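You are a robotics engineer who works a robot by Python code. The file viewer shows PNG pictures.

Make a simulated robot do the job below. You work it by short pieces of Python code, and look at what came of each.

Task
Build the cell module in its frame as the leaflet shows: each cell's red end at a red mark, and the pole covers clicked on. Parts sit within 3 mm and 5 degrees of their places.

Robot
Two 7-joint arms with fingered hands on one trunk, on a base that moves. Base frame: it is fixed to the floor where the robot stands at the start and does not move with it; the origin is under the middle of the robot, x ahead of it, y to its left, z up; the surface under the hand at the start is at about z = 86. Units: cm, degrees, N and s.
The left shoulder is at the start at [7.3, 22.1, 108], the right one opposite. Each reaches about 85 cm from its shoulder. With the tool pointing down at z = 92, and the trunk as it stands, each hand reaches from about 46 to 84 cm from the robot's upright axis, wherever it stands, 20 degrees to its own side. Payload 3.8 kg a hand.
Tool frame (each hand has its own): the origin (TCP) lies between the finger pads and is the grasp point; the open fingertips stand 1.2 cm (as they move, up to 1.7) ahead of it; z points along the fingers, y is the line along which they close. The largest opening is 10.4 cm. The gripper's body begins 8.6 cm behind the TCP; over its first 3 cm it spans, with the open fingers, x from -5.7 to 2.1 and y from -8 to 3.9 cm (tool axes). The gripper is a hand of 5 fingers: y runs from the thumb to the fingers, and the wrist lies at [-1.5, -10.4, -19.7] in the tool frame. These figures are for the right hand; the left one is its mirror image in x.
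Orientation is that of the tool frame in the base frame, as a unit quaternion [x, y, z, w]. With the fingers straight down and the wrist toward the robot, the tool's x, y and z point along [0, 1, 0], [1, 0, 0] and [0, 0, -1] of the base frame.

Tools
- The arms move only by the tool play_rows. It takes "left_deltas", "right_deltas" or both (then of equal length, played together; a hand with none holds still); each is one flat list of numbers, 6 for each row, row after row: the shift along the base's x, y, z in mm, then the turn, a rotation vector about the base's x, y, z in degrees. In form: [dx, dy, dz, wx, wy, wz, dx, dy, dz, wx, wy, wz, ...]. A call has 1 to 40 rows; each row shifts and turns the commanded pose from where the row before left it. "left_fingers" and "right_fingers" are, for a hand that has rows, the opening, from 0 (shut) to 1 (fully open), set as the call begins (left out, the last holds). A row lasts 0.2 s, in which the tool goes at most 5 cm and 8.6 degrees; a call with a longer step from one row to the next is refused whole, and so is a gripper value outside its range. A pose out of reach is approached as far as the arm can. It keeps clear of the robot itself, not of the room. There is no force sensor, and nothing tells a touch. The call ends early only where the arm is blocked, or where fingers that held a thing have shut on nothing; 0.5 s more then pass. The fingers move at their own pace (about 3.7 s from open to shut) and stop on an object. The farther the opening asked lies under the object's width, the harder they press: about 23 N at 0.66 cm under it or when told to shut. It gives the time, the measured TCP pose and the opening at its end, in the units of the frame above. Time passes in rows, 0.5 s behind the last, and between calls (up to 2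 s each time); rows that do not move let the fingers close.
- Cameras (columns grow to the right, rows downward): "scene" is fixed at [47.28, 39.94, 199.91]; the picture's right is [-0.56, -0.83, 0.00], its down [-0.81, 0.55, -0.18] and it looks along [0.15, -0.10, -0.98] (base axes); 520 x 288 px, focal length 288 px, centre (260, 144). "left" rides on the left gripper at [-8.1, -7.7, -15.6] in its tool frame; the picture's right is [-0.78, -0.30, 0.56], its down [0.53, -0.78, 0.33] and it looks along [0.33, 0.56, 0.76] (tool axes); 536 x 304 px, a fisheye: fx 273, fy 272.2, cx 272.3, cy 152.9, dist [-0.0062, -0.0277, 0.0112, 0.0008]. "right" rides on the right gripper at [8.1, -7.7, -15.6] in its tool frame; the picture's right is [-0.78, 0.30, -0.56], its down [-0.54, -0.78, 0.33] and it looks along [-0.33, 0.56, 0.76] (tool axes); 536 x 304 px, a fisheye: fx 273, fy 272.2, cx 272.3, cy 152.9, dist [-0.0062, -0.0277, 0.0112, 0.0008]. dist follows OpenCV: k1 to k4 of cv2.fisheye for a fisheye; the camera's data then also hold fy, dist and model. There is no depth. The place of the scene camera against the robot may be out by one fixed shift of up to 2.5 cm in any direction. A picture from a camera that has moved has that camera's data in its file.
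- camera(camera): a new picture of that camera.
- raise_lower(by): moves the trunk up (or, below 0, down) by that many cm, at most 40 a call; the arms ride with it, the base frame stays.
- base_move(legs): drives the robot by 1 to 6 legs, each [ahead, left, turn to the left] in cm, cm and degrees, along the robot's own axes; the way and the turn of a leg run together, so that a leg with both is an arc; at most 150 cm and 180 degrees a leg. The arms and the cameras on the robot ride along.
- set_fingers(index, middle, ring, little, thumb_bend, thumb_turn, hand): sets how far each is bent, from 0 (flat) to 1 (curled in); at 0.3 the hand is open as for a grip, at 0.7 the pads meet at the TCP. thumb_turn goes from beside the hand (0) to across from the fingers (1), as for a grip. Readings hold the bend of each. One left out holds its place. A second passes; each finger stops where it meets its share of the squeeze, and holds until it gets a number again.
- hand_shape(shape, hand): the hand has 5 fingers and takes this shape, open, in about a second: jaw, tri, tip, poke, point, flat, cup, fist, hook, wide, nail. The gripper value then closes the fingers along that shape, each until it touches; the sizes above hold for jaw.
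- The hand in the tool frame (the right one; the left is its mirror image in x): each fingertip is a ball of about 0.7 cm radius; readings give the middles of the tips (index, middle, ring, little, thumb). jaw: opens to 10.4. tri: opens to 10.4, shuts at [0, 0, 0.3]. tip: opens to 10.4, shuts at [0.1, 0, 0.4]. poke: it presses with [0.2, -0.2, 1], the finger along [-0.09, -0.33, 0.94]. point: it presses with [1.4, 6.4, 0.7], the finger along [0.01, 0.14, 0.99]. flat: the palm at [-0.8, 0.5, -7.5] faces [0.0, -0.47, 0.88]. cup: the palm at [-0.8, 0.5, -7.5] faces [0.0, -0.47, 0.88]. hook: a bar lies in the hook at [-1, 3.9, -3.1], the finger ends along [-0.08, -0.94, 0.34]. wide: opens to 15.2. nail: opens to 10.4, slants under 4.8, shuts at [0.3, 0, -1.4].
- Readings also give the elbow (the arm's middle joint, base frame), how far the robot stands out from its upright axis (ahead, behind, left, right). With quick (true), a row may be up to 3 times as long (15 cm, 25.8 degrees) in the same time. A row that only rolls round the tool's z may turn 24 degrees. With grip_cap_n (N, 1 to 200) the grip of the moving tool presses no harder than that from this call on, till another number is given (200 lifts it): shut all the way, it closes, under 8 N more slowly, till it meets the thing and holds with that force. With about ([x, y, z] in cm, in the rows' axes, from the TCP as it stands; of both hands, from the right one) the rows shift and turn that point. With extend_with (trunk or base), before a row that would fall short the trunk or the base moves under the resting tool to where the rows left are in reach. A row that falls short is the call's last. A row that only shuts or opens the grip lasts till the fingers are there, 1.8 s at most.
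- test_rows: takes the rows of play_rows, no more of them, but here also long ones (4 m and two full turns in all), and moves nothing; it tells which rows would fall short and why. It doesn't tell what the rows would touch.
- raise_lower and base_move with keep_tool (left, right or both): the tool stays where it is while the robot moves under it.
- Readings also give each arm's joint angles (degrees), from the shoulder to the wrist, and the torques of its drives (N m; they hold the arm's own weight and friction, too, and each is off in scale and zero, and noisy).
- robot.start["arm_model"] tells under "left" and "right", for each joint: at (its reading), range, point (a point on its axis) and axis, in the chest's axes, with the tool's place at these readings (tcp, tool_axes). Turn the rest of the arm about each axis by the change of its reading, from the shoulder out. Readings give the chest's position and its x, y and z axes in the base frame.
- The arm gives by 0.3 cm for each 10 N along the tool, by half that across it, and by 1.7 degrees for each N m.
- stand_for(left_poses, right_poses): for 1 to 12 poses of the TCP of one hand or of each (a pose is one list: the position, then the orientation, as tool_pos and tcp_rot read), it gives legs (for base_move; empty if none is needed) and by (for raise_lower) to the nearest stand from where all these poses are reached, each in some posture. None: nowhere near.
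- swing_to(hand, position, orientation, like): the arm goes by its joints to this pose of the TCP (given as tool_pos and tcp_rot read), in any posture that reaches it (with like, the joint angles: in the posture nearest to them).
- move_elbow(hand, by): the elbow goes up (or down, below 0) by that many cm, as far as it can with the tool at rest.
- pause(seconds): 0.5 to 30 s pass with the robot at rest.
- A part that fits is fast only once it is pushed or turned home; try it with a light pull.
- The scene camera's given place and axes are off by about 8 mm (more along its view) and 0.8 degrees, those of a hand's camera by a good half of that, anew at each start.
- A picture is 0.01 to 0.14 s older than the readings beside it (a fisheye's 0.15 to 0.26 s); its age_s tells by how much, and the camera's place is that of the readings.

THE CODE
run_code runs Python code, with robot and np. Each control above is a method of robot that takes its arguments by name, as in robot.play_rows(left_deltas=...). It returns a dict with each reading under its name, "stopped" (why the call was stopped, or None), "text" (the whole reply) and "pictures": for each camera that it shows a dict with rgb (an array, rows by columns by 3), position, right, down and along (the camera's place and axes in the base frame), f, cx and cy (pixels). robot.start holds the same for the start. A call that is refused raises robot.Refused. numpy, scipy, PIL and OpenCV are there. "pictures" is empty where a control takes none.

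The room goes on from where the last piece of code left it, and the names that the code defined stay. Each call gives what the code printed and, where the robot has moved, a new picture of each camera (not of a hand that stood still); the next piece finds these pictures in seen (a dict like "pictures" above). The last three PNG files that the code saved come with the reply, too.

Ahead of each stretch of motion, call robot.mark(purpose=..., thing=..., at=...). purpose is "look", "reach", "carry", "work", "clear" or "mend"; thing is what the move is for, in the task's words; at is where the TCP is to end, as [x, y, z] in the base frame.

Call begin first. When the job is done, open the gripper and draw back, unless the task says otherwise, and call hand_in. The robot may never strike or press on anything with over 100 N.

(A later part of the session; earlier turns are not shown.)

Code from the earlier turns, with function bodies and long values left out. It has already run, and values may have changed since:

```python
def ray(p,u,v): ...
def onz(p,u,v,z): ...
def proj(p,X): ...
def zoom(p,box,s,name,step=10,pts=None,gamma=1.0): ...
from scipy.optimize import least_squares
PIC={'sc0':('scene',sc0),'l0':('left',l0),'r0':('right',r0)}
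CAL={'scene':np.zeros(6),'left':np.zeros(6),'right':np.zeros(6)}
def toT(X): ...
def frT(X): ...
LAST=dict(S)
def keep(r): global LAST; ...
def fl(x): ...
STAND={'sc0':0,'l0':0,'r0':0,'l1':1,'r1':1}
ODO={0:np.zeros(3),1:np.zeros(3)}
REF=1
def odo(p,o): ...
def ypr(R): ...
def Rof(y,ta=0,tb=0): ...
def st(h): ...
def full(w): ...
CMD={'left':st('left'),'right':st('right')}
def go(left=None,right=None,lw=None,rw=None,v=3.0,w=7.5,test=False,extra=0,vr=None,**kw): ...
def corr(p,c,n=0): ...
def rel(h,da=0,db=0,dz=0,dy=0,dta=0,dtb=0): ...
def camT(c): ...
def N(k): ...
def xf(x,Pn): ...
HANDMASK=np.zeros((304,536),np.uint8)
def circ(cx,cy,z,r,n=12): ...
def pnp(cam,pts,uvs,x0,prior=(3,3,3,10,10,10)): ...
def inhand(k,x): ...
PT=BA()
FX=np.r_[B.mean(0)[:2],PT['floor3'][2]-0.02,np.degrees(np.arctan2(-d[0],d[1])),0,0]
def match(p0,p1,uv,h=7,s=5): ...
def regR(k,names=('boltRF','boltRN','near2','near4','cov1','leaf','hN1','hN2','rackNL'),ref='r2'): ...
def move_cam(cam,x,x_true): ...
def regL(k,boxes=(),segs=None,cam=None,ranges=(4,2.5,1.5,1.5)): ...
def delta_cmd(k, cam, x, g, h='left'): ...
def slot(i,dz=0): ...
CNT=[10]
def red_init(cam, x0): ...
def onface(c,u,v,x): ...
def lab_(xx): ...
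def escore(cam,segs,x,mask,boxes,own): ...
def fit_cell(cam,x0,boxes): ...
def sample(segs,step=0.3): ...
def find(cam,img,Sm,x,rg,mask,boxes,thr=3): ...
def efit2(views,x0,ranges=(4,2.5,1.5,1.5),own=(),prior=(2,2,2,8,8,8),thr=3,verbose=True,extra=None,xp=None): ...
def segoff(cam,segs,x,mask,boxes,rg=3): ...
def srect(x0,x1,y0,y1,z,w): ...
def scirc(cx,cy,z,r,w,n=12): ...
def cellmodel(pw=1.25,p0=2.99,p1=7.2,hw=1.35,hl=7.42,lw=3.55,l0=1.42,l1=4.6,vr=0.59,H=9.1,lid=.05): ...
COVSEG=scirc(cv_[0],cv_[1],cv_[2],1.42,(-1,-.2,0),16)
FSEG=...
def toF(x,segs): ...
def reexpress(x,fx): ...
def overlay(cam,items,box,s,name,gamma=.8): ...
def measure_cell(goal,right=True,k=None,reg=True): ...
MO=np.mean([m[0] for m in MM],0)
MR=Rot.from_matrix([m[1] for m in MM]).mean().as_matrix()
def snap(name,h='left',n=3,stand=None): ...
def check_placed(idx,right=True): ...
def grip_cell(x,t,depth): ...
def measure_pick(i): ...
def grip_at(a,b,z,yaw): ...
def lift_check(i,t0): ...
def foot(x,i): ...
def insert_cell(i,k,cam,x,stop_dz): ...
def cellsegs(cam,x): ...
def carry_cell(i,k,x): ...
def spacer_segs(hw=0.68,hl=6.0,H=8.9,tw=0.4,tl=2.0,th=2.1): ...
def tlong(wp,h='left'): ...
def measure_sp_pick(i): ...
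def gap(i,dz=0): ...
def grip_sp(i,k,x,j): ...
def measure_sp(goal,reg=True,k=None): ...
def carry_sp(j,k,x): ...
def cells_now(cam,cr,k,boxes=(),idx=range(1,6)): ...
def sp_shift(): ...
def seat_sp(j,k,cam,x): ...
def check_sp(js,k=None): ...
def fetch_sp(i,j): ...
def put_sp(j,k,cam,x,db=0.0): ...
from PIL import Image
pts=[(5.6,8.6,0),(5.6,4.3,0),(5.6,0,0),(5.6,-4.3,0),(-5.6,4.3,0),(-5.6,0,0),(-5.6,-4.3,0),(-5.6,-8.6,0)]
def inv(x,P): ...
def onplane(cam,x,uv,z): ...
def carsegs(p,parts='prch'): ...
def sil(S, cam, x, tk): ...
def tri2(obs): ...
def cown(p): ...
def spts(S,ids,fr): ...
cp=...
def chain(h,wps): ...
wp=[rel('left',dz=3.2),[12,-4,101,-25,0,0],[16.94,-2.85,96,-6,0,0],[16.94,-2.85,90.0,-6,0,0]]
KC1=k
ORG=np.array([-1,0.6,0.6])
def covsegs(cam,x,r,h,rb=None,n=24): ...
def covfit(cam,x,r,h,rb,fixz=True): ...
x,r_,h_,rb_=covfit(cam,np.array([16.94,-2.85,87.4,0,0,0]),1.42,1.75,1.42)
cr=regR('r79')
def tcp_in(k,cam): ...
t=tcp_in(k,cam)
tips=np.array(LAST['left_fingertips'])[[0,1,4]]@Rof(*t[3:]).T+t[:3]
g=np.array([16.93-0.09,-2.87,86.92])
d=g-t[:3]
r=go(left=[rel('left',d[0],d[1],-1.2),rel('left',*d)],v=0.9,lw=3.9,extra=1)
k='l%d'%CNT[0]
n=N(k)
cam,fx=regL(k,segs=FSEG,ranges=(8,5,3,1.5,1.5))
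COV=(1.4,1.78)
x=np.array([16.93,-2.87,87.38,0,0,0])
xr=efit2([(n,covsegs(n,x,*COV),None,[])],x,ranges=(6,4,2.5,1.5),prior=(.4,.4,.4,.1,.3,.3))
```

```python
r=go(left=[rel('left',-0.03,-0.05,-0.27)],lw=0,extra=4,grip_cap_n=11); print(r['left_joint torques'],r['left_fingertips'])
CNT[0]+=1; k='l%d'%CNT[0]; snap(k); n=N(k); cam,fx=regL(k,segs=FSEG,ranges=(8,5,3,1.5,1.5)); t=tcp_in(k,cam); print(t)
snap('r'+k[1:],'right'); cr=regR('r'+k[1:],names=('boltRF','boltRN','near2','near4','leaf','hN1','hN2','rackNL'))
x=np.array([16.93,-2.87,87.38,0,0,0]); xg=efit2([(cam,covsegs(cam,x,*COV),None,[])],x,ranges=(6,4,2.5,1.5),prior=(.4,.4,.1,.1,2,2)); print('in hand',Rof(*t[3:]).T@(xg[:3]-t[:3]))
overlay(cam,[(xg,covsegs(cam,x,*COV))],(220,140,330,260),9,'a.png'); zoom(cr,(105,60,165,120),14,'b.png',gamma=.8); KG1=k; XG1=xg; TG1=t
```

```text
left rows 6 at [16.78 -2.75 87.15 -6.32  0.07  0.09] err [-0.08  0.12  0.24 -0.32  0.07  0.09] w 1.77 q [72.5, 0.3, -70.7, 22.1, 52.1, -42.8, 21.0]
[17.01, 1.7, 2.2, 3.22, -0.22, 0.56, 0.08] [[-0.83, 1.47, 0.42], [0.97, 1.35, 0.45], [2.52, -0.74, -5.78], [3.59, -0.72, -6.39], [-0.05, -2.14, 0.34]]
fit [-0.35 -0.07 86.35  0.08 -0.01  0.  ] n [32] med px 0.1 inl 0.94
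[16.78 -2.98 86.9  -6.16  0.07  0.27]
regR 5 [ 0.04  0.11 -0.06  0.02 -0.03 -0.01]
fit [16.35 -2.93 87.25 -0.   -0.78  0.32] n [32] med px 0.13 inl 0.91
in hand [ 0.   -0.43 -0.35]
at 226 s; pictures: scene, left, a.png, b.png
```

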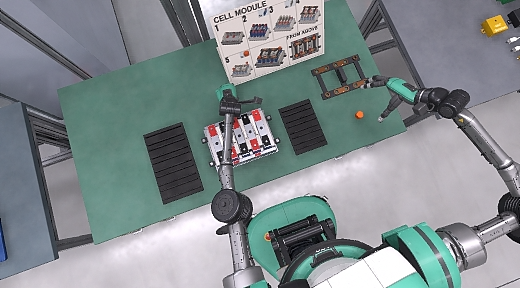

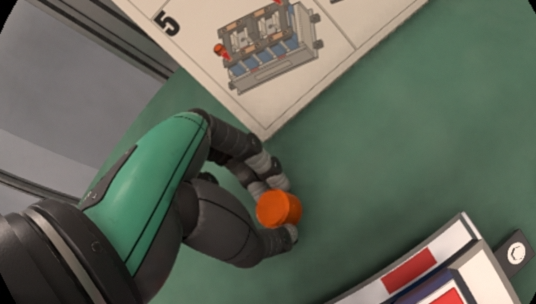

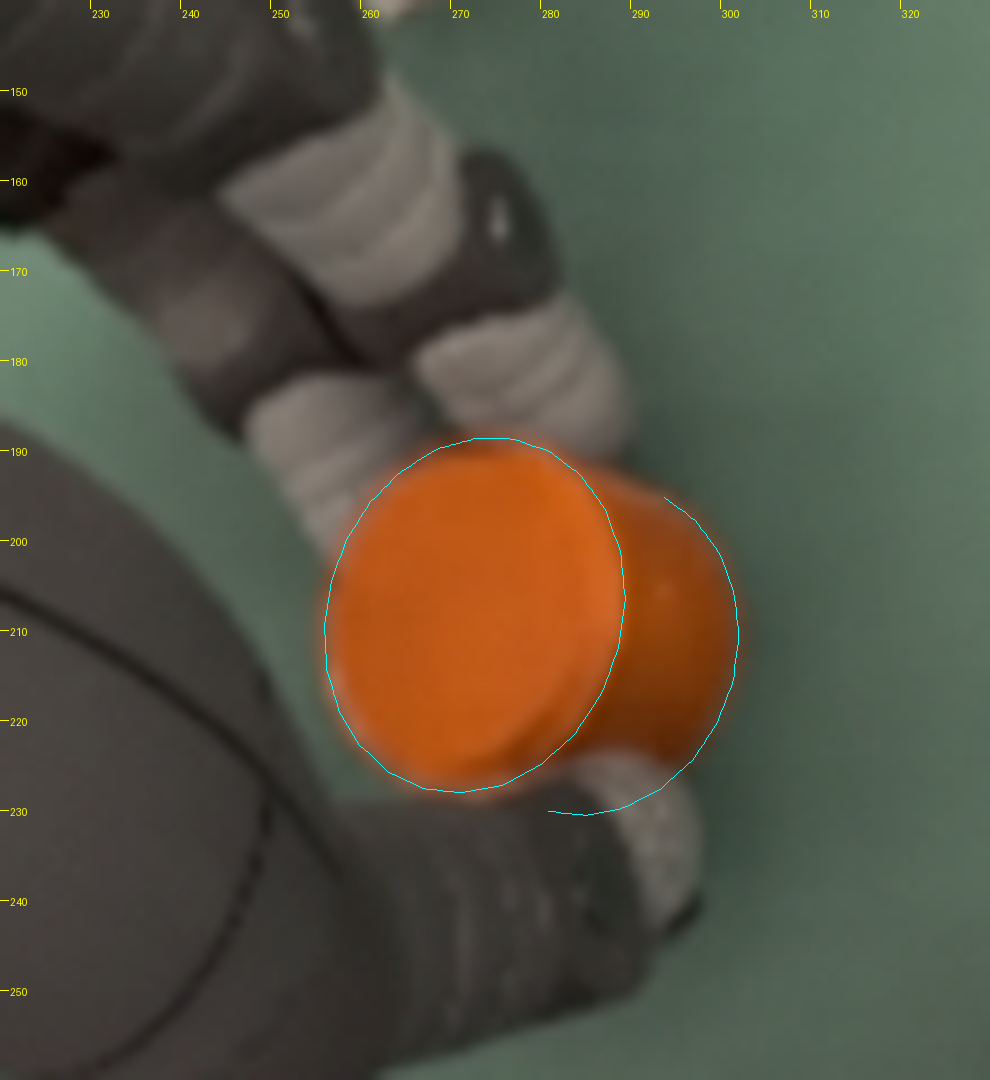

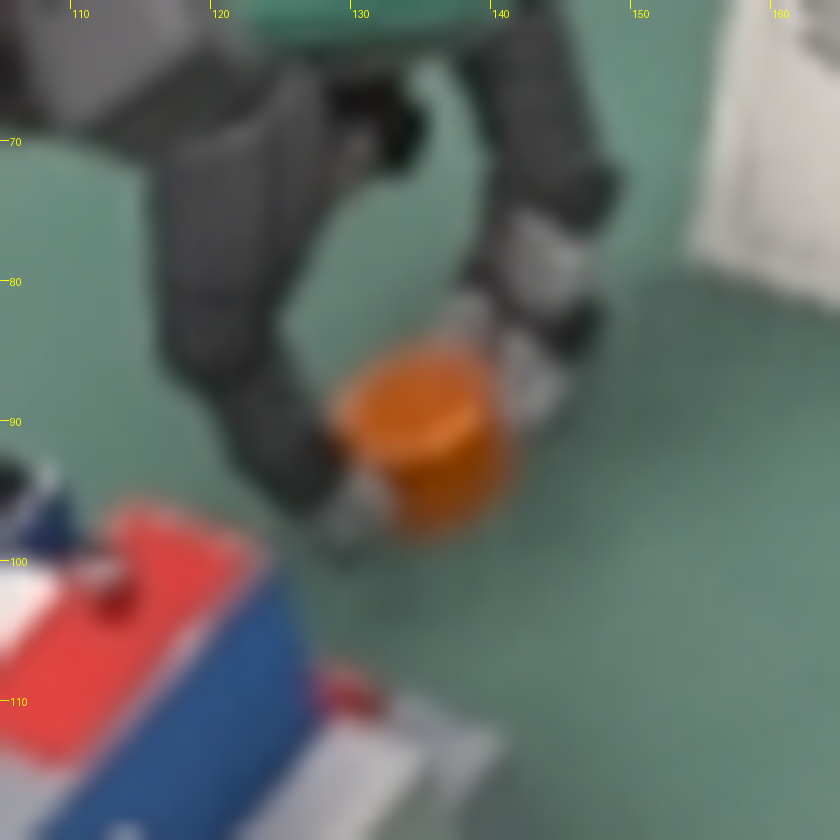

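```python
POLES=np.array([xf(FX,[(s*5.6,(3-i)*4.3,10.19)])[0] for s in (-1,1) for i in range(1,6)])
def simcam(w,k0=KG1):
    n=dict(N(k0)); w0=PIC[k0][1]['tcp']; w=full(w); M=Rof(*w[3:])@Rof(*w0[3:]).T
    n['position']=w[:3]+M@(n['position']-w0[:3])
    for a in ('right','down','along'): n[a]=M@n[a]
    return n
for w in ([3,20,100,-85,0,0],[3,19,99,-80,0,0],[5,19,100,-80,0,0],[2,19,100,-90,0,0],[5,19,100,-90,0,0],[6,19,100,-75,0,0]):
    c=simcam(w); uv=proj(c,POLES); print(w,c['position'],[(int(u),int(v),int(HANDMASK[int(np.clip(v,0,303)),int(np.clip(u,0,535))]>0)) for u,v in uv]); chain('left',[[16.8,-2,93,-10,0,0],w])
```

```text
[3, 20, 100, -85, 0, 0] [ -5.84  27.19 115.91] [(339, 61, 0), (323, 38, 0), (309, 19, 0), (298, 4, 0), (289, -7, 0), (249, 119, 0), (242, 92, 0), (237, 70, 0), (232, 52, 0), (229, 36, 0)]
left [16.8, -2, 93, -10, 0, 0] q [ 75.   9. -69.  38.  53. -51.  21.] e 0.0001 m 32 min 27
left [3, 20, 100, -85, 0, 0] q [ 77.  43. -64.  48. 108. -88. -83.] e 0.0001 m 27 min 27
[3, 19, 99, -80, 0, 0] [ -6.43  25.39 114.91] [(351, 62, 0), (335, 35, 0), (323, 13, 0), (312, -2, 0), (303, -16, 0), (252, 116, 0), (247, 87, 0), (243, 62, 0), (240, 42, 0), (238, 25, 0)]
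left [16.8, -2, 93, -10, 0, 0] q [ 75.   9. -69.  38.  53. -51.  21.] e 0.0001 m 32 min 27
left [3, 19, 99, -80, 0, 0] q [ 72.  44. -60.  54. 105. -84. -76.] e 0.0001 m 31 min 31
[5, 19, 100, -80, 0, 0] [ -4.43  25.39 115.91] [(373, 59, 0), (356, 32, 0), (342, 11, 0), (329, -4, 0), (319, -18, 0), (273, 112, 0), (267, 82, 0), (261, 58, 0), (257, 38, 0), (253, 22, 0)]
left [16.8, -2, 93, -10, 0, 0] q [ 75.   9. -69.  38.  53. -51.  21.] e 0.0001 m 32 min 27
left [5, 19, 100, -80, 0, 0] q [ 77.  39. -61.  44. 105. -86. -79.] e 0.0001 m 29 min 29
[2, 19, 100, -90, 0, 0] [ -6.18  26.93 115.91] [(323, 74, 0), (306, 51, 0), (292, 33, 0), (280, 18, 0), (270, 7, 0), (238, 138, 1), (229, 111, 0), (223, 88, 0), (217, 70, 0), (213, 55, 0)]
left [16.8, -2, 93, -10, 0, 0] q [ 75.   9. -69.  38.  53. -51.  21.] e 0.0001 m 32 min 27
left [2, 19, 100, -90, 0, 0] q [ 77.  43. -67.  51. 110. -89. -85.] e 0.0001 m 26 min 26
[5, 19, 100, -90, 0, 0] [ -3.18  26.93 115.91] [(348, 56, 0), (328, 35, 0), (312, 18, 0), (298, 5, 0), (287, -4, 0), (259, 121, 0), (248, 95, 0), (240, 74, 0), (233, 56, 0), (227, 42, 0)]
left [16.8, -2, 93, -10, 0, 0] q [ 75.   9. -69.  38.  53. -51.  21.] e 0.0001 m 32 min 27
left [5, 19, 100, -90, 0, 0] q [ 82.  32. -66.  30. 107. -93. -93.] e 0.0003 m 22 min 22
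[6, 19, 100, -75, 0, 0] [ -3.95  24.54 115.91] [(395, 58, 0), (379, 29, 0), (365, 6, 0), (353, -11, 0), (343, -26, 0), (289, 104, 0), (284, 73, 0), (280, 47, 0), (276, 27, 0), (273, 10, 0)]
left [16.8, -2, 93, -10, 0, 0] q [ 75.   9. -69.  38.  53. -51.  21.] e 0.0001 m 32 min 27
left [6, 19, 100, -75, 0, 0] q [ 76.  38. -59.  44. 102. -84. -75.] e 0.0001 m 31 min 31
at 226 s; pictures: none, as the robot has not moved
```

```python
W=[3,19,101.5,-88,0,0]
wp=[rel('left',dz=3),[16.3,0,96,-12,0,0],[12,12,101.5,-50,0,0],W]
print(go(left=wp,test=True)[:100])
robot.mark(purpose='carry',thing='pole cover',at=fl(frT(W[:3])))
r=go(left=wp,v=[1.2,2.8,3,2.8],extra=2); print(r['stopped'],r['left_fingertips'])
CNT[0]+=1; k='l%d'%CNT[0]; snap(k,n=8); n=N(k); KW=k
cam,fx=regL(k,segs=FSEG,ranges=(8,5,3,1.5,1.5)); print(tcp_in(k,cam))
snap('r'+k[1:],'right',n=8); cr=regR('r'+k[1:],names=('boltRF','boltRN','near2','near4','leaf','hN1','hN2','rackNL')); CRW=cr
overlay(cam,[(FX,FSEG),(FX,sum([circ(s*5.6,(3-i)*4.3,10.19,.38) for s in (-1,1) for i in range(1,6)],[]))],(190,0,420,190),5.5,'a.png',gamma=1)
```

```text
every row is in reach
left fingertips at the last pose, as now bent (base frame): [[79.1, 49.1, 101.
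left rows 19 at [  3.15  19.11 101.36 -88.07   0.1    0.13] err [ 0.15  0.11 -0.14 -0.07  0.1   0.13] w 1.68 q [74.6, 40.1, -54.9, 48.5, 101.1, -93.4, -82.6]
None [[-0.87, 1.31, 0.45], [0.97, 1.35, 0.45], [2.47, -0.53, -6.5], [3.79, -0.5, -7.15], [-0.05, -2.14, 0.34]]
fit [-0.11 -0.02 86.39  0.23  0.07  0.11] n [81] med px 0.1 inl 0.89
[  3.03  18.83 101.18 -88.22   0.01  -0.17]
regR 5 [ 0.02  0.04  0.02  0.   -0.01  0.02]
at 230 s; pictures: scene, left, a.png
```

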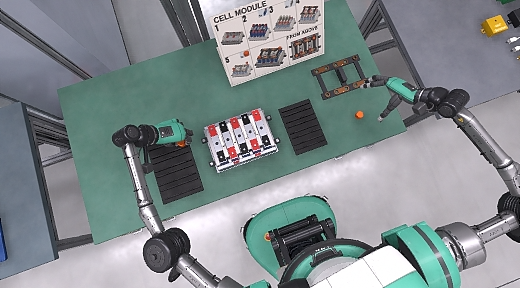

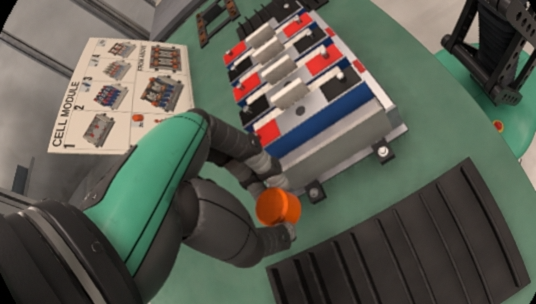

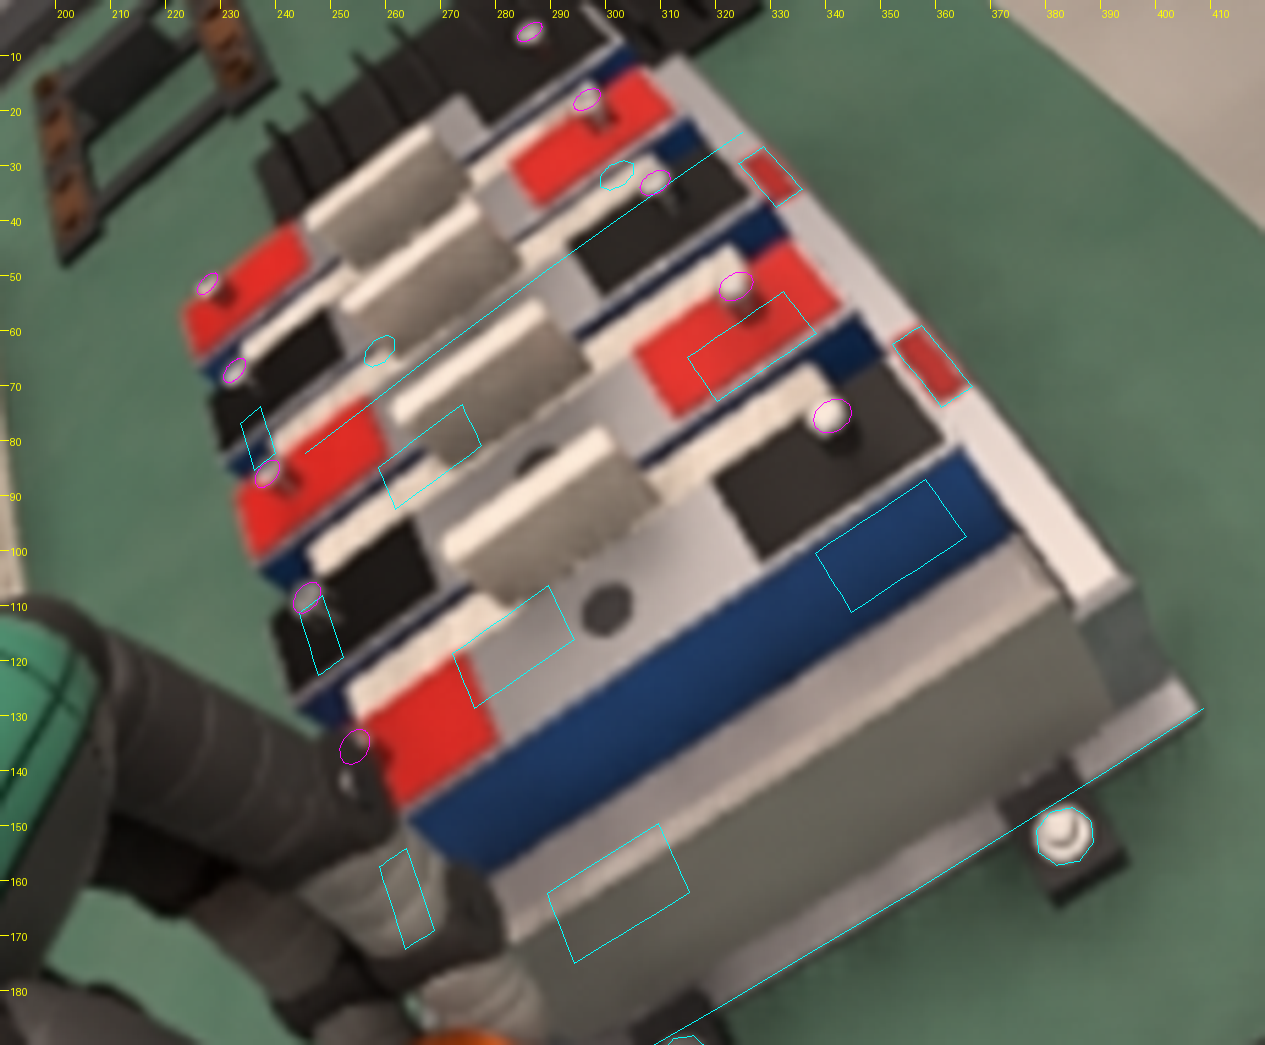

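```python
CLW=cam; PO=[]
for P in POLES:
    x0=np.r_[P,0,0,0]; S=scirc(0,0,0,.38,(0,-1,-1),10)
    try: x=efit2([(cam,S,HANDMASK,[]),(cr,S,None,[])],x0,ranges=(2,1.2),prior=(.2,.2,.03,.01,.01,.01),verbose=False)
    except Exception as e: x=x0
    PO.append(x[:3]-P); print((x[:3]-P).round(2),[len(t[1]) for t in efit2.T])
print(CAL)
robot.mark(purpose='reach',thing='busbar carrier',at=fl(frT([11.3,-48.6,88.1])))
r=keep(robot.hand_shape(shape='tri',hand='right')); print(r['right_fingertips'])
wp=[[6,-47,100,0,6,0],[11.3,-48.6,94.5,0,0,0],[11.3,-48.6,91.8,0,0,0]]
r=go(right=wp,rw=8.0,v=[3,2.6,1.5],extra=2); print(r['stopped'],r['right_fingertips'],r['chest position'],st('left'))
CNT[0]+=1; kr='r%d'%CNT[0]; snap(kr,'right',n=5); nr=N(kr)
xc=np.array([11.3,-48.6,86.3,0.2,0,0]); overlay(nr,[(xc,sil(carsegs(cp),nr,xc,cp[13]))],(80,40,420,304),3.6,'a.png')
```

```text
[ 0.08 -0.06  0.01] [10, 10]
[-0.08 -0.05  0.01] [7, 5]
[ 0.   -0.08 -0.01] [8, 6]
[ 0.08  0.03 -0.01] [9, 6]
[ 0.02 -0.07 -0.02] [10, 7]
[0.06 0.08 0.  ] [0, 10]
[0.02 0.01 0.  ] [10, 10]
[-0.06 -0.04 -0.01] [9, 10]
[-0.01  0.09 -0.02] [9, 9]
[-0.03  0.02 -0.03] [10, 10]
{'scene': array([ 0.08, -1.1 ,  0.86,  0.32,  0.02,  0.67,  0.04,  0.02,  0.01, -0.  ]), 'left': array([-0.08,  0.02, -0.3 ,  0.28,  0.38,  0.25, -0.13,  0.1 ,  0.47,  0.23]), 'right': array([-0.44,  0.16,  0.41, -0.34, -0.11,  0.02, -0.11,  0.28,  0.32, -0.16])}
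[[0.92, 5.74, 0.27], [-0.9, 5.93, 0.38], [-2.52, -0.68, -5.18], [-3.67, -0.94, -5.71], [0.04, -5.84, 0.16]]
right rows 15 at [ 11.03 -48.68  91.79   0.08  -0.07  -0.09] err [-0.27 -0.08 -0.01  0.08 -0.07 -0.09] w 7.87 q [75.0, 50.8, -83.1, 62.1, -107.2, 42.6, -162.9]
None [[0.81, 4.65, 0.37], [-0.84, 4.69, 0.38], [-2.43, -0.69, -5.49], [-3.71, -0.78, -6.18], [-0.04, -4.7, 0.31]] [15.76, 36.25, 124.6] [  3.16  19.12 101.35 -88.06  -0.02   0.11]
at 235 s; pictures: scene, right, a.png
```

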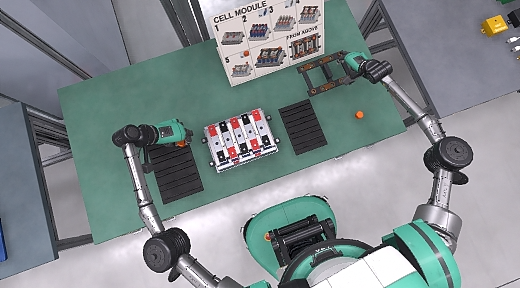

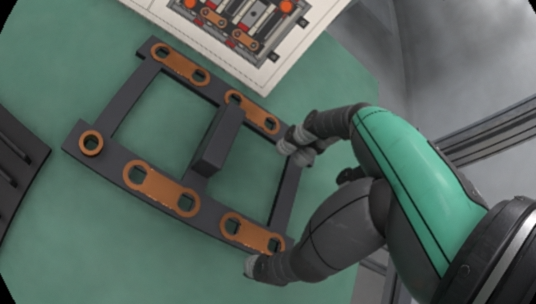

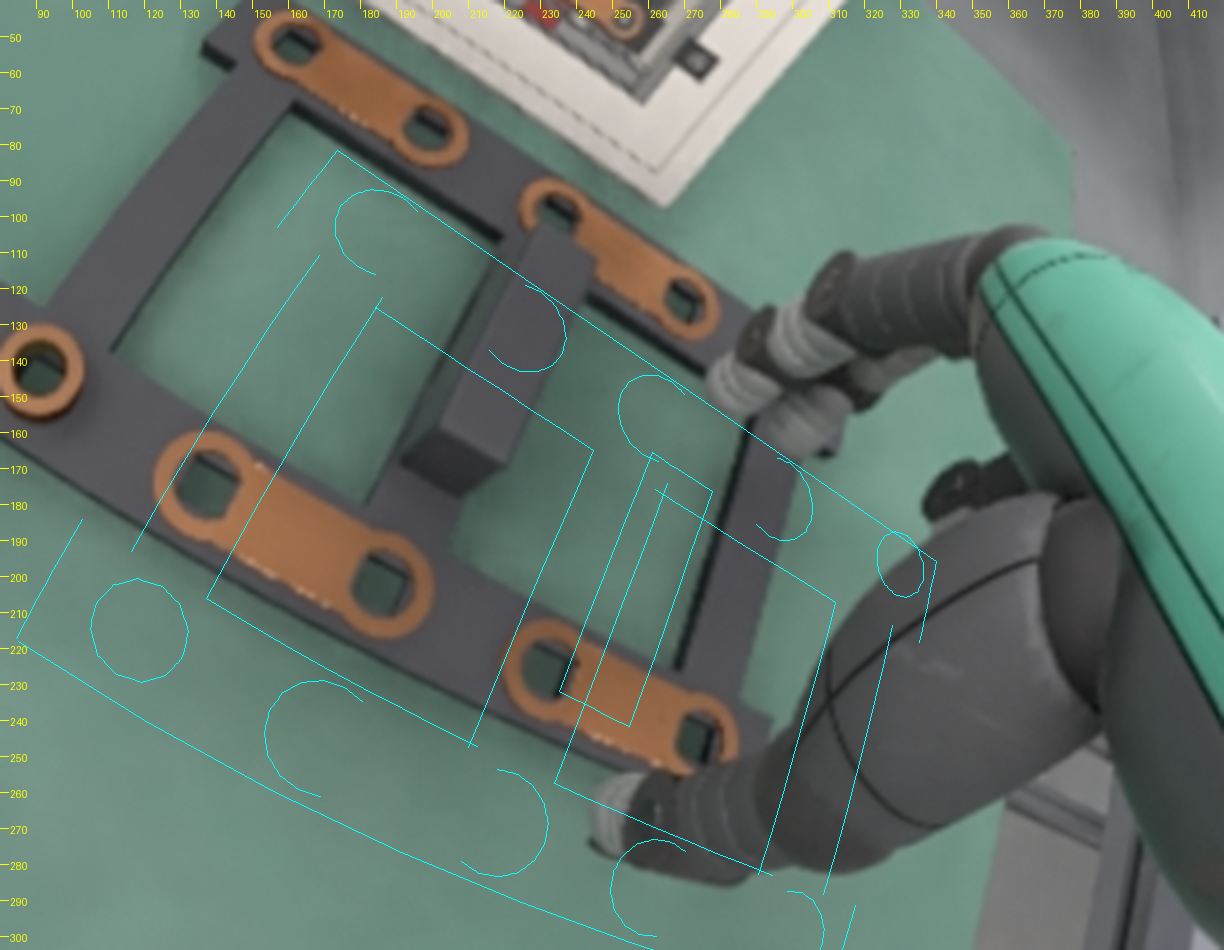

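```python
print(r['text'][:1500])
uv=[(160.5,52),(199,75),(235,98),(270,123),(137.5,174),(186,202.5),(231.5,226),(273,245)]
xc1=pnp(nr,np.array(pts),np.array(uv),xc,prior=(10,10,10,30,30,30)); print('carrier by right cam',xc1)
ps=robot.camera(camera='scene')['pictures']['scene']; pl=robot.camera(camera='left')['pictures']['left']; pr=robot.camera(camera='right')['pictures']['right']
print(pr.get('age_s'),toT(pr['position']),nr['position'])
zoom(ps,(270,30,420,140),8,'a.png'); zoom(pl,(150,0,350,110),6,'b.png'); Image.fromarray(pr['rgb']).resize((1072,608),Image.LANCZOS).save('c.png')
```

```text
time: 234.5
left_tool_pos: [80.33, 50.25, 101.35]
left_tcp_rot: [0.994, -0.114, -0.001, 0.0]
left_width: 1.61
left_shape: tri
left_bend: [0.65, 0.65, 1.0, 1.0, 0.61, 1.0]
left_fingertips: [[-0.87, 1.31, 0.45], [0.97, 1.35, 0.45], [2.49, -0.5, -6.51], [3.79, -0.5, -7.15], [0.12, -2.03, 0.29]]
left_joint angles: [74.5, 40.0, -55.0, 48.3, 101.1, -93.2, -82.7]
left_joint torques: [19.6, 2.83, 5.95, 4.15, 0.64, 0.03, 0.09]
left_elbow: [51.97, 66.93, 118.38]
right_tool_pos: [70.35, -17.27, 91.79]
right_tcp_rot: [0.793, 0.609, 0.0, 0.001]
right_width: 7.87
right_shape: tri
right_bend: [0.39, 0.39, 0.95, 0.96, 0.4, 0.99]
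right_fingertips: [[0.81, 4.65, 0.37], [-0.84, 4.69, 0.38], [-2.43, -0.69, -5.49], [-3.71, -0.78, -6.18], [-0.04, -4.7, 0.31]]
right_joint angles: [75.0, 50.8, -83.1, 62.1, -107.2, 42.6, -162.9]
right_joint torques: [16.65, 2.87, 7.61, 0.58, -0.27, -0.78, 0.14]
right_elbow: [28.03, -11.16, 118.38]
right joints allow a turn about the tool's z of: [80.0, 0.0]
trunk travel left (down, up): [-31.7, 14.0]
robot x, y, heading: [17.3, 36.03, -14.5]
stands out: [72.2, 37.3, 45.7, 48.7]
chest position: [15.76, 36.25, 124.6]
chest axes: [[0.9662, -0.2524, -0.0526], [0.2527, 0.9675, 0.0], [0.0509, -0.0133, 0.9986]]
carrier by right cam [ 14.88 -43.8   86.62   2.35   0.14  -0.76]
0.213 [  3.24 -40.58 107.38] [  3.21 -40.46 106.77]
at 235 s; pictures: a.png, b.png, c.png
```

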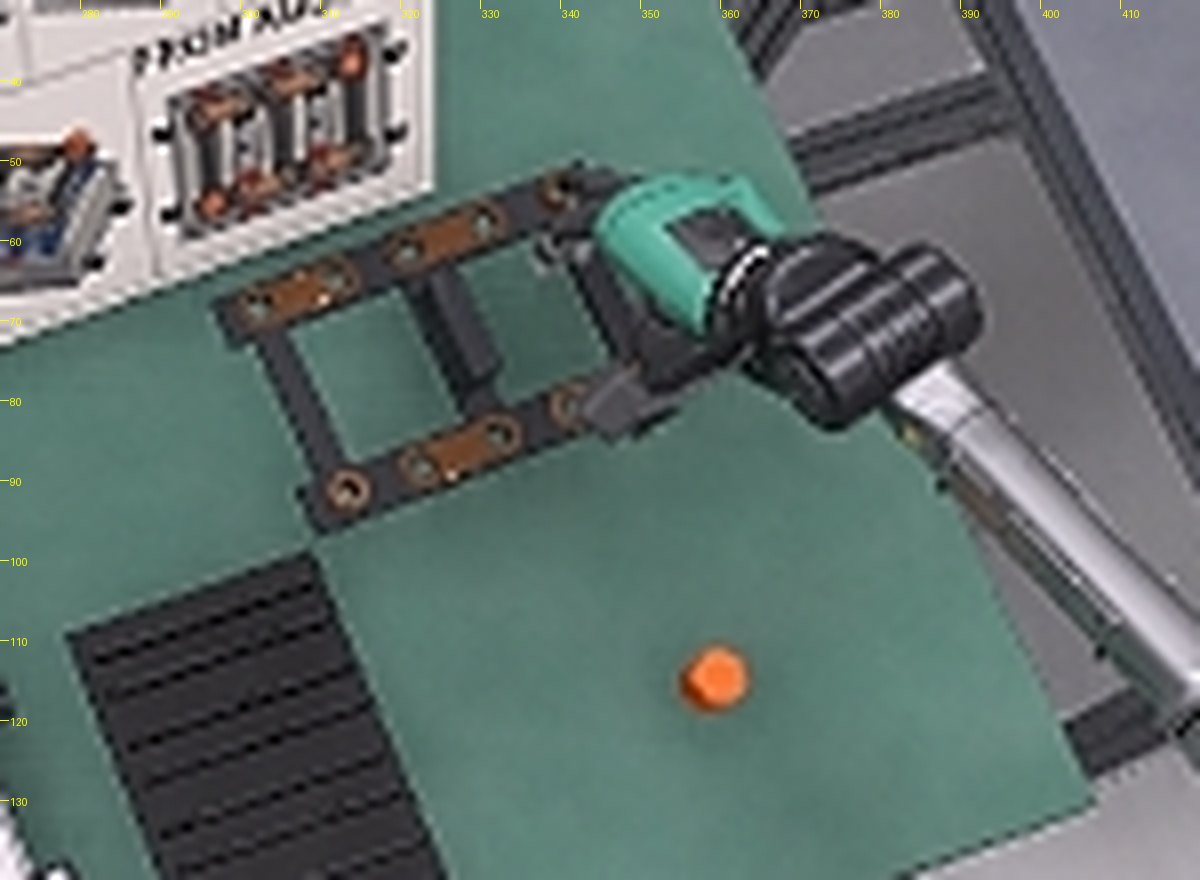

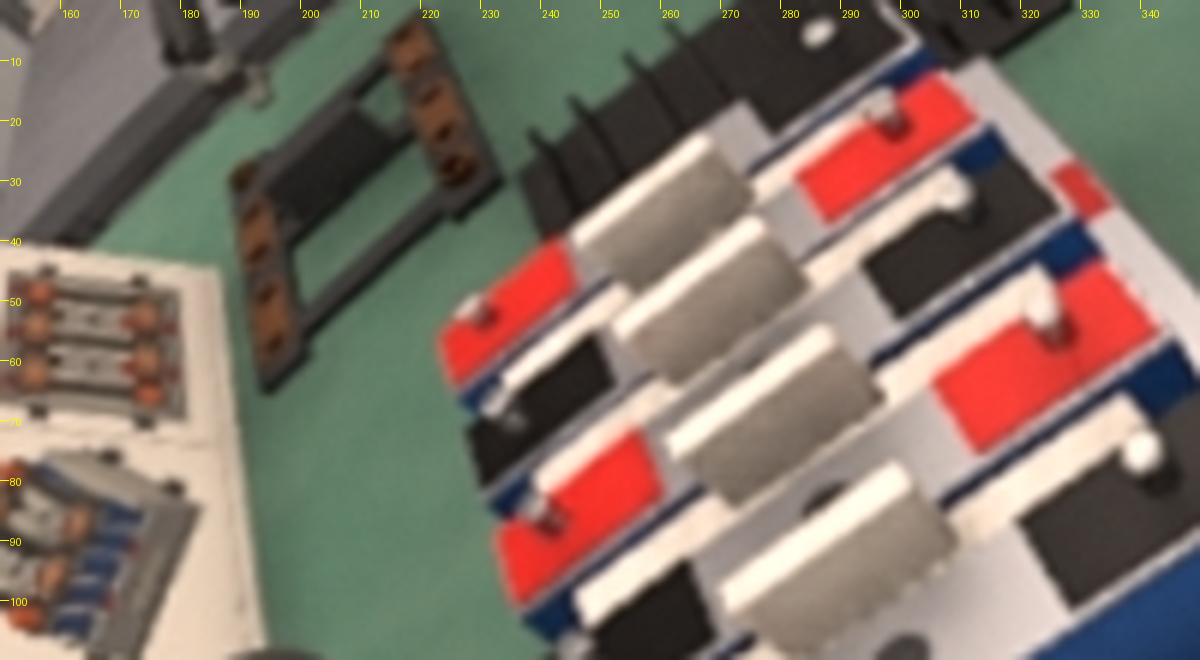

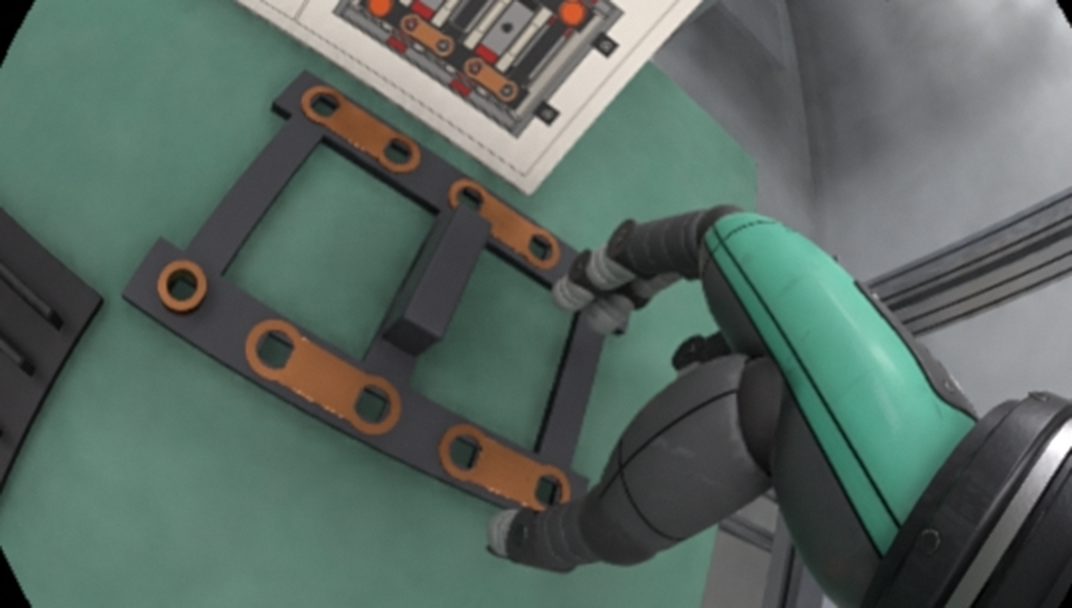

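```python
import cv2
RMASK=np.zeros((304,536),np.uint8)
cv2.fillPoly(RMASK,[np.array([(272,146),(285,122),(308,106),(362,99),(420,125),(536,195),(536,304),(238,304),(238,256),(275,247),(292,240),(305,205),(333,185),(328,160),(312,171),(288,168)],np.int32)],1)
def carfit(cam,x,mask,boxes=(),parts='prch',ranges=(4,3,2,1.5),prior=(1,1,1,3,3,3),**kw):
    return efit2([(cam,sil(carsegs(cp,parts),cam,x,cp[13]),mask,list(boxes))],x,own=cown(cp),ranges=ranges,prior=prior,**kw)
xc2=carfit(nr,xc1,RMASK,ranges=(6,4,3,2,1.5))
w=st('right'); tp=np.array(LAST['right_fingertips'])[[0,1,4]]@Rof(*w[3:]).T+w[:3]
def balls(cam,P,r=0.7):
    S=[]
    for p in P:
        d=p-cam['position']; d/=np.linalg.norm(d); u=np.cross(d,[0,0,1.]); u/=np.linalg.norm(u); v=np.cross(d,u); c=[p+r*(u*np.cos(t)+v*np.sin(t)) for t in np.linspace(0,2*np.pi,17)]; S+=list(zip(c[:-1],c[1:]))
    return S
overlay(nr,[(xc2,sil(carsegs(cp),nr,xc2,cp[13])),(np.zeros(6),balls(nr,tp))],(50,25,350,295),4.2,'a.png')
n1=N(KC1); w1=PIC[KC1][1]['tcp']; tp1=PIC[KC1][1]['tips'][[0,1,4]]@Rof(*w1[3:]).T+w1[:3]
overlay(n1,[(np.zeros(6),[]),(np.zeros(6),balls(n1,tp1))],(200,120,330,280),4.2,'b.png')
print('leaflet corner',onz(nr,263.7,97.7,86.0))
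CNT[0]+=1; k='l%d'%CNT[0]; snap(k); cl,_=regL(k,segs=FSEG); xl=carfit(cl,np.array([14.9,-43.8,86.2,2.3,0,0]),HANDMASK,prior=(1,1,.05,3,.1,.1))
print('leaflet left edge', [ (a_,(lambda d:(cl['position']+d*(a_-cl['position'][1])/d[1]))(np.asarray(ray(cl,*u)))) for a_,u in [(-4.0,(47,153))]])
G=[xc2[0],xc2[1],88.2,xc2[3],0,0]
chain('right',[G]); print(go(right=[[xc2[0],xc2[1],91.5,xc2[3],0,0],G],test=True)[:300])
```

```text
fit [ 14.88 -43.9   86.41   2.08   0.16   0.05] n [468] med px 0.1 inl 0.96
leaflet corner [ 23.63 -46.31  86.  ]
fit [-0.11 -0.01 86.47  0.17  0.08  0.08] n [82] med px 0.09 inl 0.96
fit [ 14.66 -43.29  86.12   1.84   0.15   0.03] n [425] med px 0.26 inl 0.91
leaflet left edge [(-4.0, array([ 37.85,  -4.  , 111.72]))]
right [np.float64(14.879333582004485), np.float64(-43.899498483299176), 88.2, np.float64(2.0770692761580727), 0, 0] q [  79.   36.  -97.   44.  -95.   35. -168.] e 0.0001 m 4 min 4
every row is in reach
right fingertips at the last pose, as now bent (base frame): [[79.8, -13.9, 87.8], [79.4, -15.7, 87.8], [73.8, -16.0, 93.7], [73.4, -17.1, 94.4], [70.5, -12.6, 87.9]]
at 235 s; pictures: scene, a.png, b.png
```

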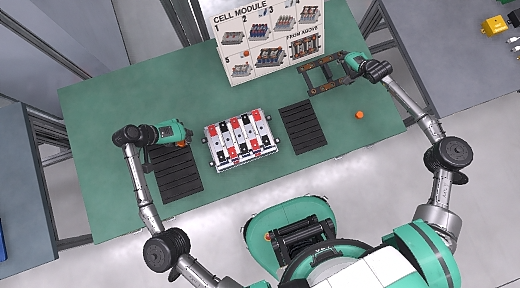

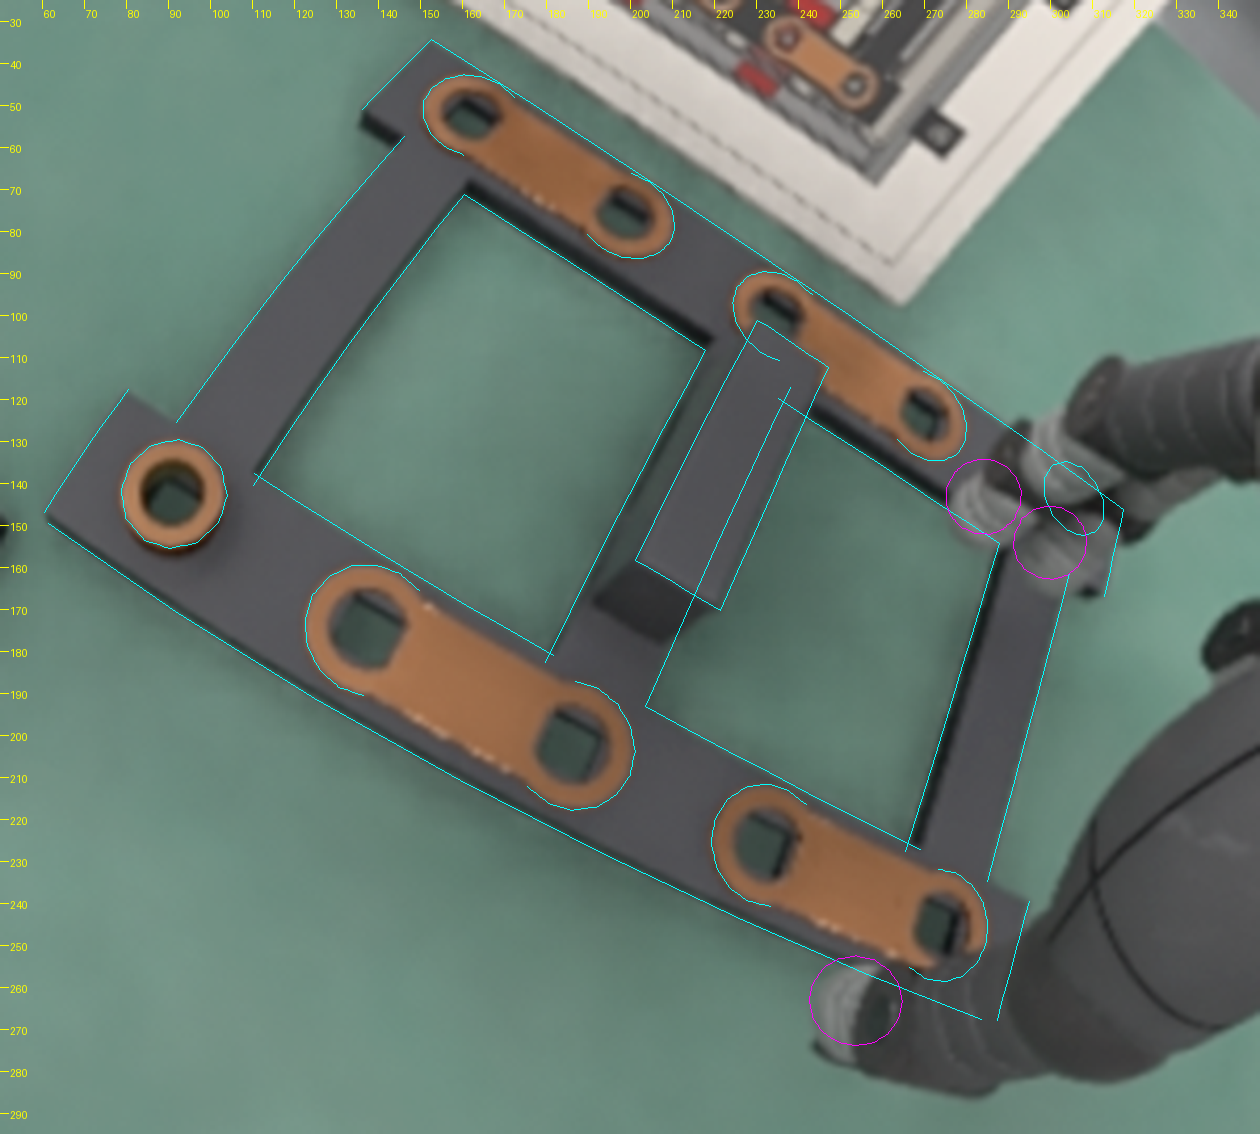

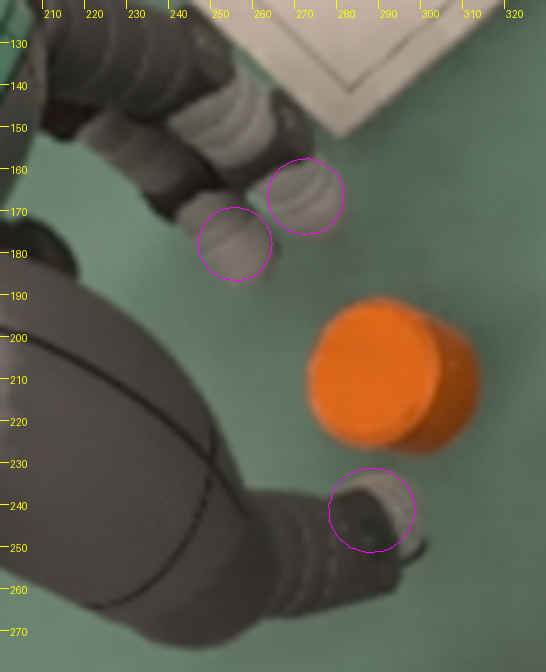

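```python
print(MO,MR)
MOr=MO*[-1,1,1]; MRr=np.diag([-1,1,1])@MR@np.diag([-1,1,1])
def tcp_of(k):
    h,p=PIC[k]; c=camT(p) if STAND[k]==REF else camT(odo(p,ODO[STAND[k]])); R=np.stack([c['right'],c['down'],c['along']],1)@(MR if h=='left' else MRr).T; return c['position']-R@(MO if h=='left' else MOr),R
p_,R_=tcp_of(kr); print(p_,ypr(R_),st('right'))
def camtool(k):
    n=dict(N(k)); p,R=tcp_of(k); n['position']=R.T@(n['position']-p)
    for a in ('right','down','along'): n[a]=R.T@n[a]
    return n
cL=camtool('l2'); cR=camtool('r2'); print(cL['position'],cR['position'],camtool(kr)['position'],camtool(KC1)['position'])
for a,b in (('l0','r0'),('l1','r1'),('l2','r2')): print(a,PIC[a][1].get('tips'),PIC[b][1].get('tips'))
im=np.vstack([np.asarray(N('l1')['rgb']),np.asarray(N('r1')['rgb'])[:,::-1]]); Image.fromarray((255*(im/255.)**.7).astype(np.uint8)).resize((1072,1216),Image.LANCZOS).save('a.png')
```

```text
[ -8.15  -7.77 -15.64] [[-0.78  0.54  0.33]
 [-0.3  -0.78  0.56]
 [ 0.56  0.33  0.76]]
[ 11.   -48.79  91.76] [ 0.   -0.19  0.05] [ 11.03 -48.68  91.79   0.08  -0.07  -0.09]
[ -8.18  -7.93 -15.91] [  8.28  -7.8  -15.03] [  8.28  -7.8  -15.03] [ -8.18  -7.93 -15.91]
l0 None None
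l1 None None
l2 [[-0.92  2.88  0.39]
 [ 0.9   2.81  0.38]
 [ 2.37 -0.77 -5.63]
 [ 3.58 -0.81 -6.15]
 [ 0.03 -3.07  0.38]] [[ 0.58  5.82  0.34]
 [-1.14  5.85  0.44]
 [-2.81  5.94  0.  ]
 [-4.34  5.73 -1.88]
 [ 0.04 -5.84  0.16]]
at 235 s; pictures: a.png
```

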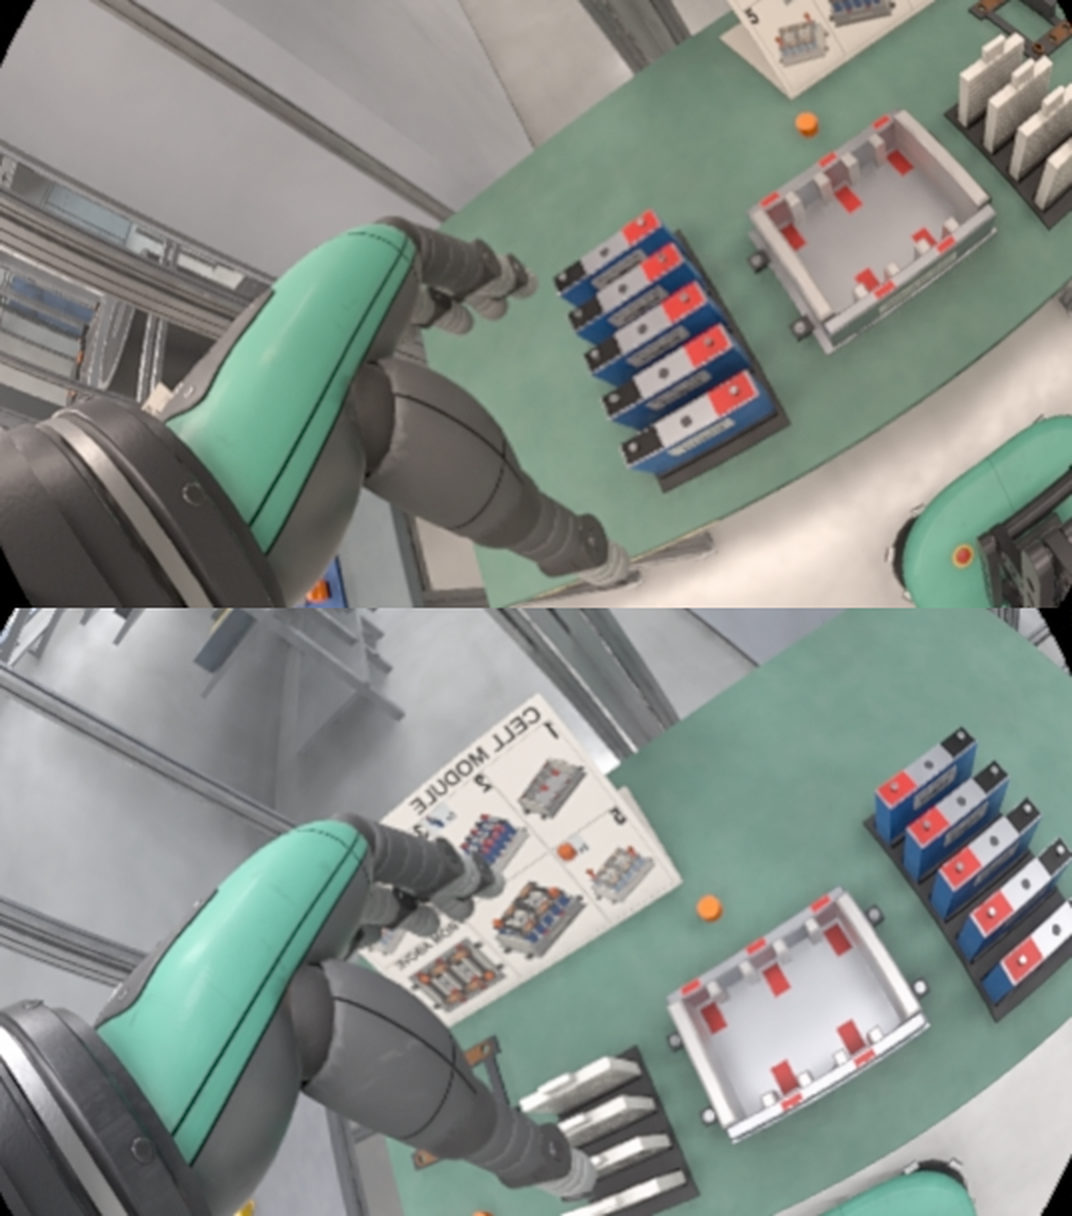

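```python
F=[((192,493),(141,539),7,.25),((268,555),(196,580),8.5,.25),((165,421),(98,420),9,.25),((503,456),(455,458),13.5,.08),((408,236),(360,225),16,.08),((592,541),(553,542),17.2,.03),((367,363),(305,357),12,.15),((190,389),(124,386),10,.25),((490,265),(447,257),21.5,.04)]
gl=cv2.cvtColor(np.asarray(N('l1')['rgb']).astype(np.float32),cv2.COLOR_RGB2GRAY); gr=cv2.cvtColor(np.ascontiguousarray(np.asarray(N('r1')['rgb'])[:,::-1]).astype(np.float32),cv2.COLOR_RGB2GRAY)
up=lambda g:cv2.resize(np.log(g+8)-cv2.GaussianBlur(np.log(g+8),(0,0),2.5),None,fx=4,fy=4,interpolation=cv2.INTER_CUBIC); GL,GR=up(gl),up(gr); UL=[];UR=[]
for a,b,d,s in F:
    a=np.array(a)*2;b=np.array(b)*2; h=26; T_=GL[a[1]-h:a[1]+h,a[0]-h:a[0]+h]; m=cv2.matchTemplate(GR[b[1]-h-10:b[1]+h+10,b[0]-h-10:b[0]+h+10],T_,cv2.TM_CCOEFF_NORMED); _,mx,_,lo=cv2.minMaxLoc(m); b2=b+np.array(lo)-10
    UL.append(a/4); UR.append([536-b2[0]/4,b2[1]/4]); print(round(mx,2),np.array(lo)-10)
cR=camtool(kr); cL=camtool(KC1); z10=np.zeros(10)
def f(v):
    c=corr(cR,z10,v[:6]); P=np.array([(cL['position']+np.asarray(ray(cL,*u))/np.linalg.norm(ray(cL,*u))*ff[2]*np.exp(e))*[-1,1,1] for u,ff,e in zip(UL,F,v[6:])])
    return np.r_[np.ravel(proj(c,P)-np.array(UR))/.6,v[:3]/.4,v[3:6]/.15,v[6:]/np.array([ff[3] for ff in F])]
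s=least_squares(f,np.zeros(6+len(F)),loss='soft_l1'); print(s.x.round(2),(f(s.x)[:18]*.6).round(1)); print(corr(cR,z10,s.x[:6])['position']); DR=s.x[:6]
```

```text
0.74 [0 2]
0.25 [ 5 10]
0.75 [-7 -1]
0.76 [-4 -3]
0.92 [-1 -3]
0.78 [0 2]
0.77 [ 3 -3]
0.56 [-6  1]
0.8 [10 -2]
[-0.15 -0.12  0.13 -0.18 -0.22 -0.44  0.82  0.19  0.14 -0.02 -0.   -0.    0.    0.08 -0.  ] [  0.2 -24.1   0.2 -12.4   0.   -0.   -0.1   0.3   0.    0.8  -0.6   0.9  -0.    1.6   0.   -0.1  -0.1  -0.3]
[  8.42  -7.67 -14.88]
at 235 s; pictures: none, as the robot has not moved
```

```python
F=F[2:];UL=UL[2:];UR=UR[2:]
s=least_squares(f,np.zeros(6+len(F)),loss='soft_l1'); print(s.x.round(2),(f(s.x)[:14]*.6).round(1)); print(corr(cR,z10,s.x[:6])['position']); DR=s.x[:6]
def NR(k): return corr(N(k),z10,DR)
def snapR(n=4):
    CNT[0]+=1; k='r%d'%CNT[0]; p=snap(k,'right',n=n); q,R=tcp_of(k); p['tcp']=np.r_[q,ypr(R)]; return k
kr=snapR(); nr=NR(kr); xc2=carfit(nr,xc2,RMASK,ranges=(6,4,3,2,1.5))
w=PIC[kr][1]['tcp']; tp=PIC[kr][1]['tips'][[0,1,4]]@Rof(*w[3:]).T+w[:3]; print(w)
overlay(nr,[(xc2,sil(carsegs(cp),nr,xc2,cp[13])),(np.zeros(6),balls(nr,tp))],(180,90,340,295),5.5,'a.png')
```

```text
[-0.2  -0.17  0.05 -0.28 -0.08 -0.18  0.1  -0.   -0.02  0.01 -0.01  0.04 -0.01] [ 0.1 -0.6 -0.  -0.  -0.   0.9  0.1  0.5 -0.1  1.5  0.  -0.5 -0.3 -0.3]
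[  8.5   -7.7  -14.93]
fit [ 14.86 -43.72  86.25   2.09   0.05   0.38] n [469] med px 0.1 inl 0.95
[ 11.   -48.79  91.76   0.    -0.19   0.05]
at 235 s; pictures: a.png
```

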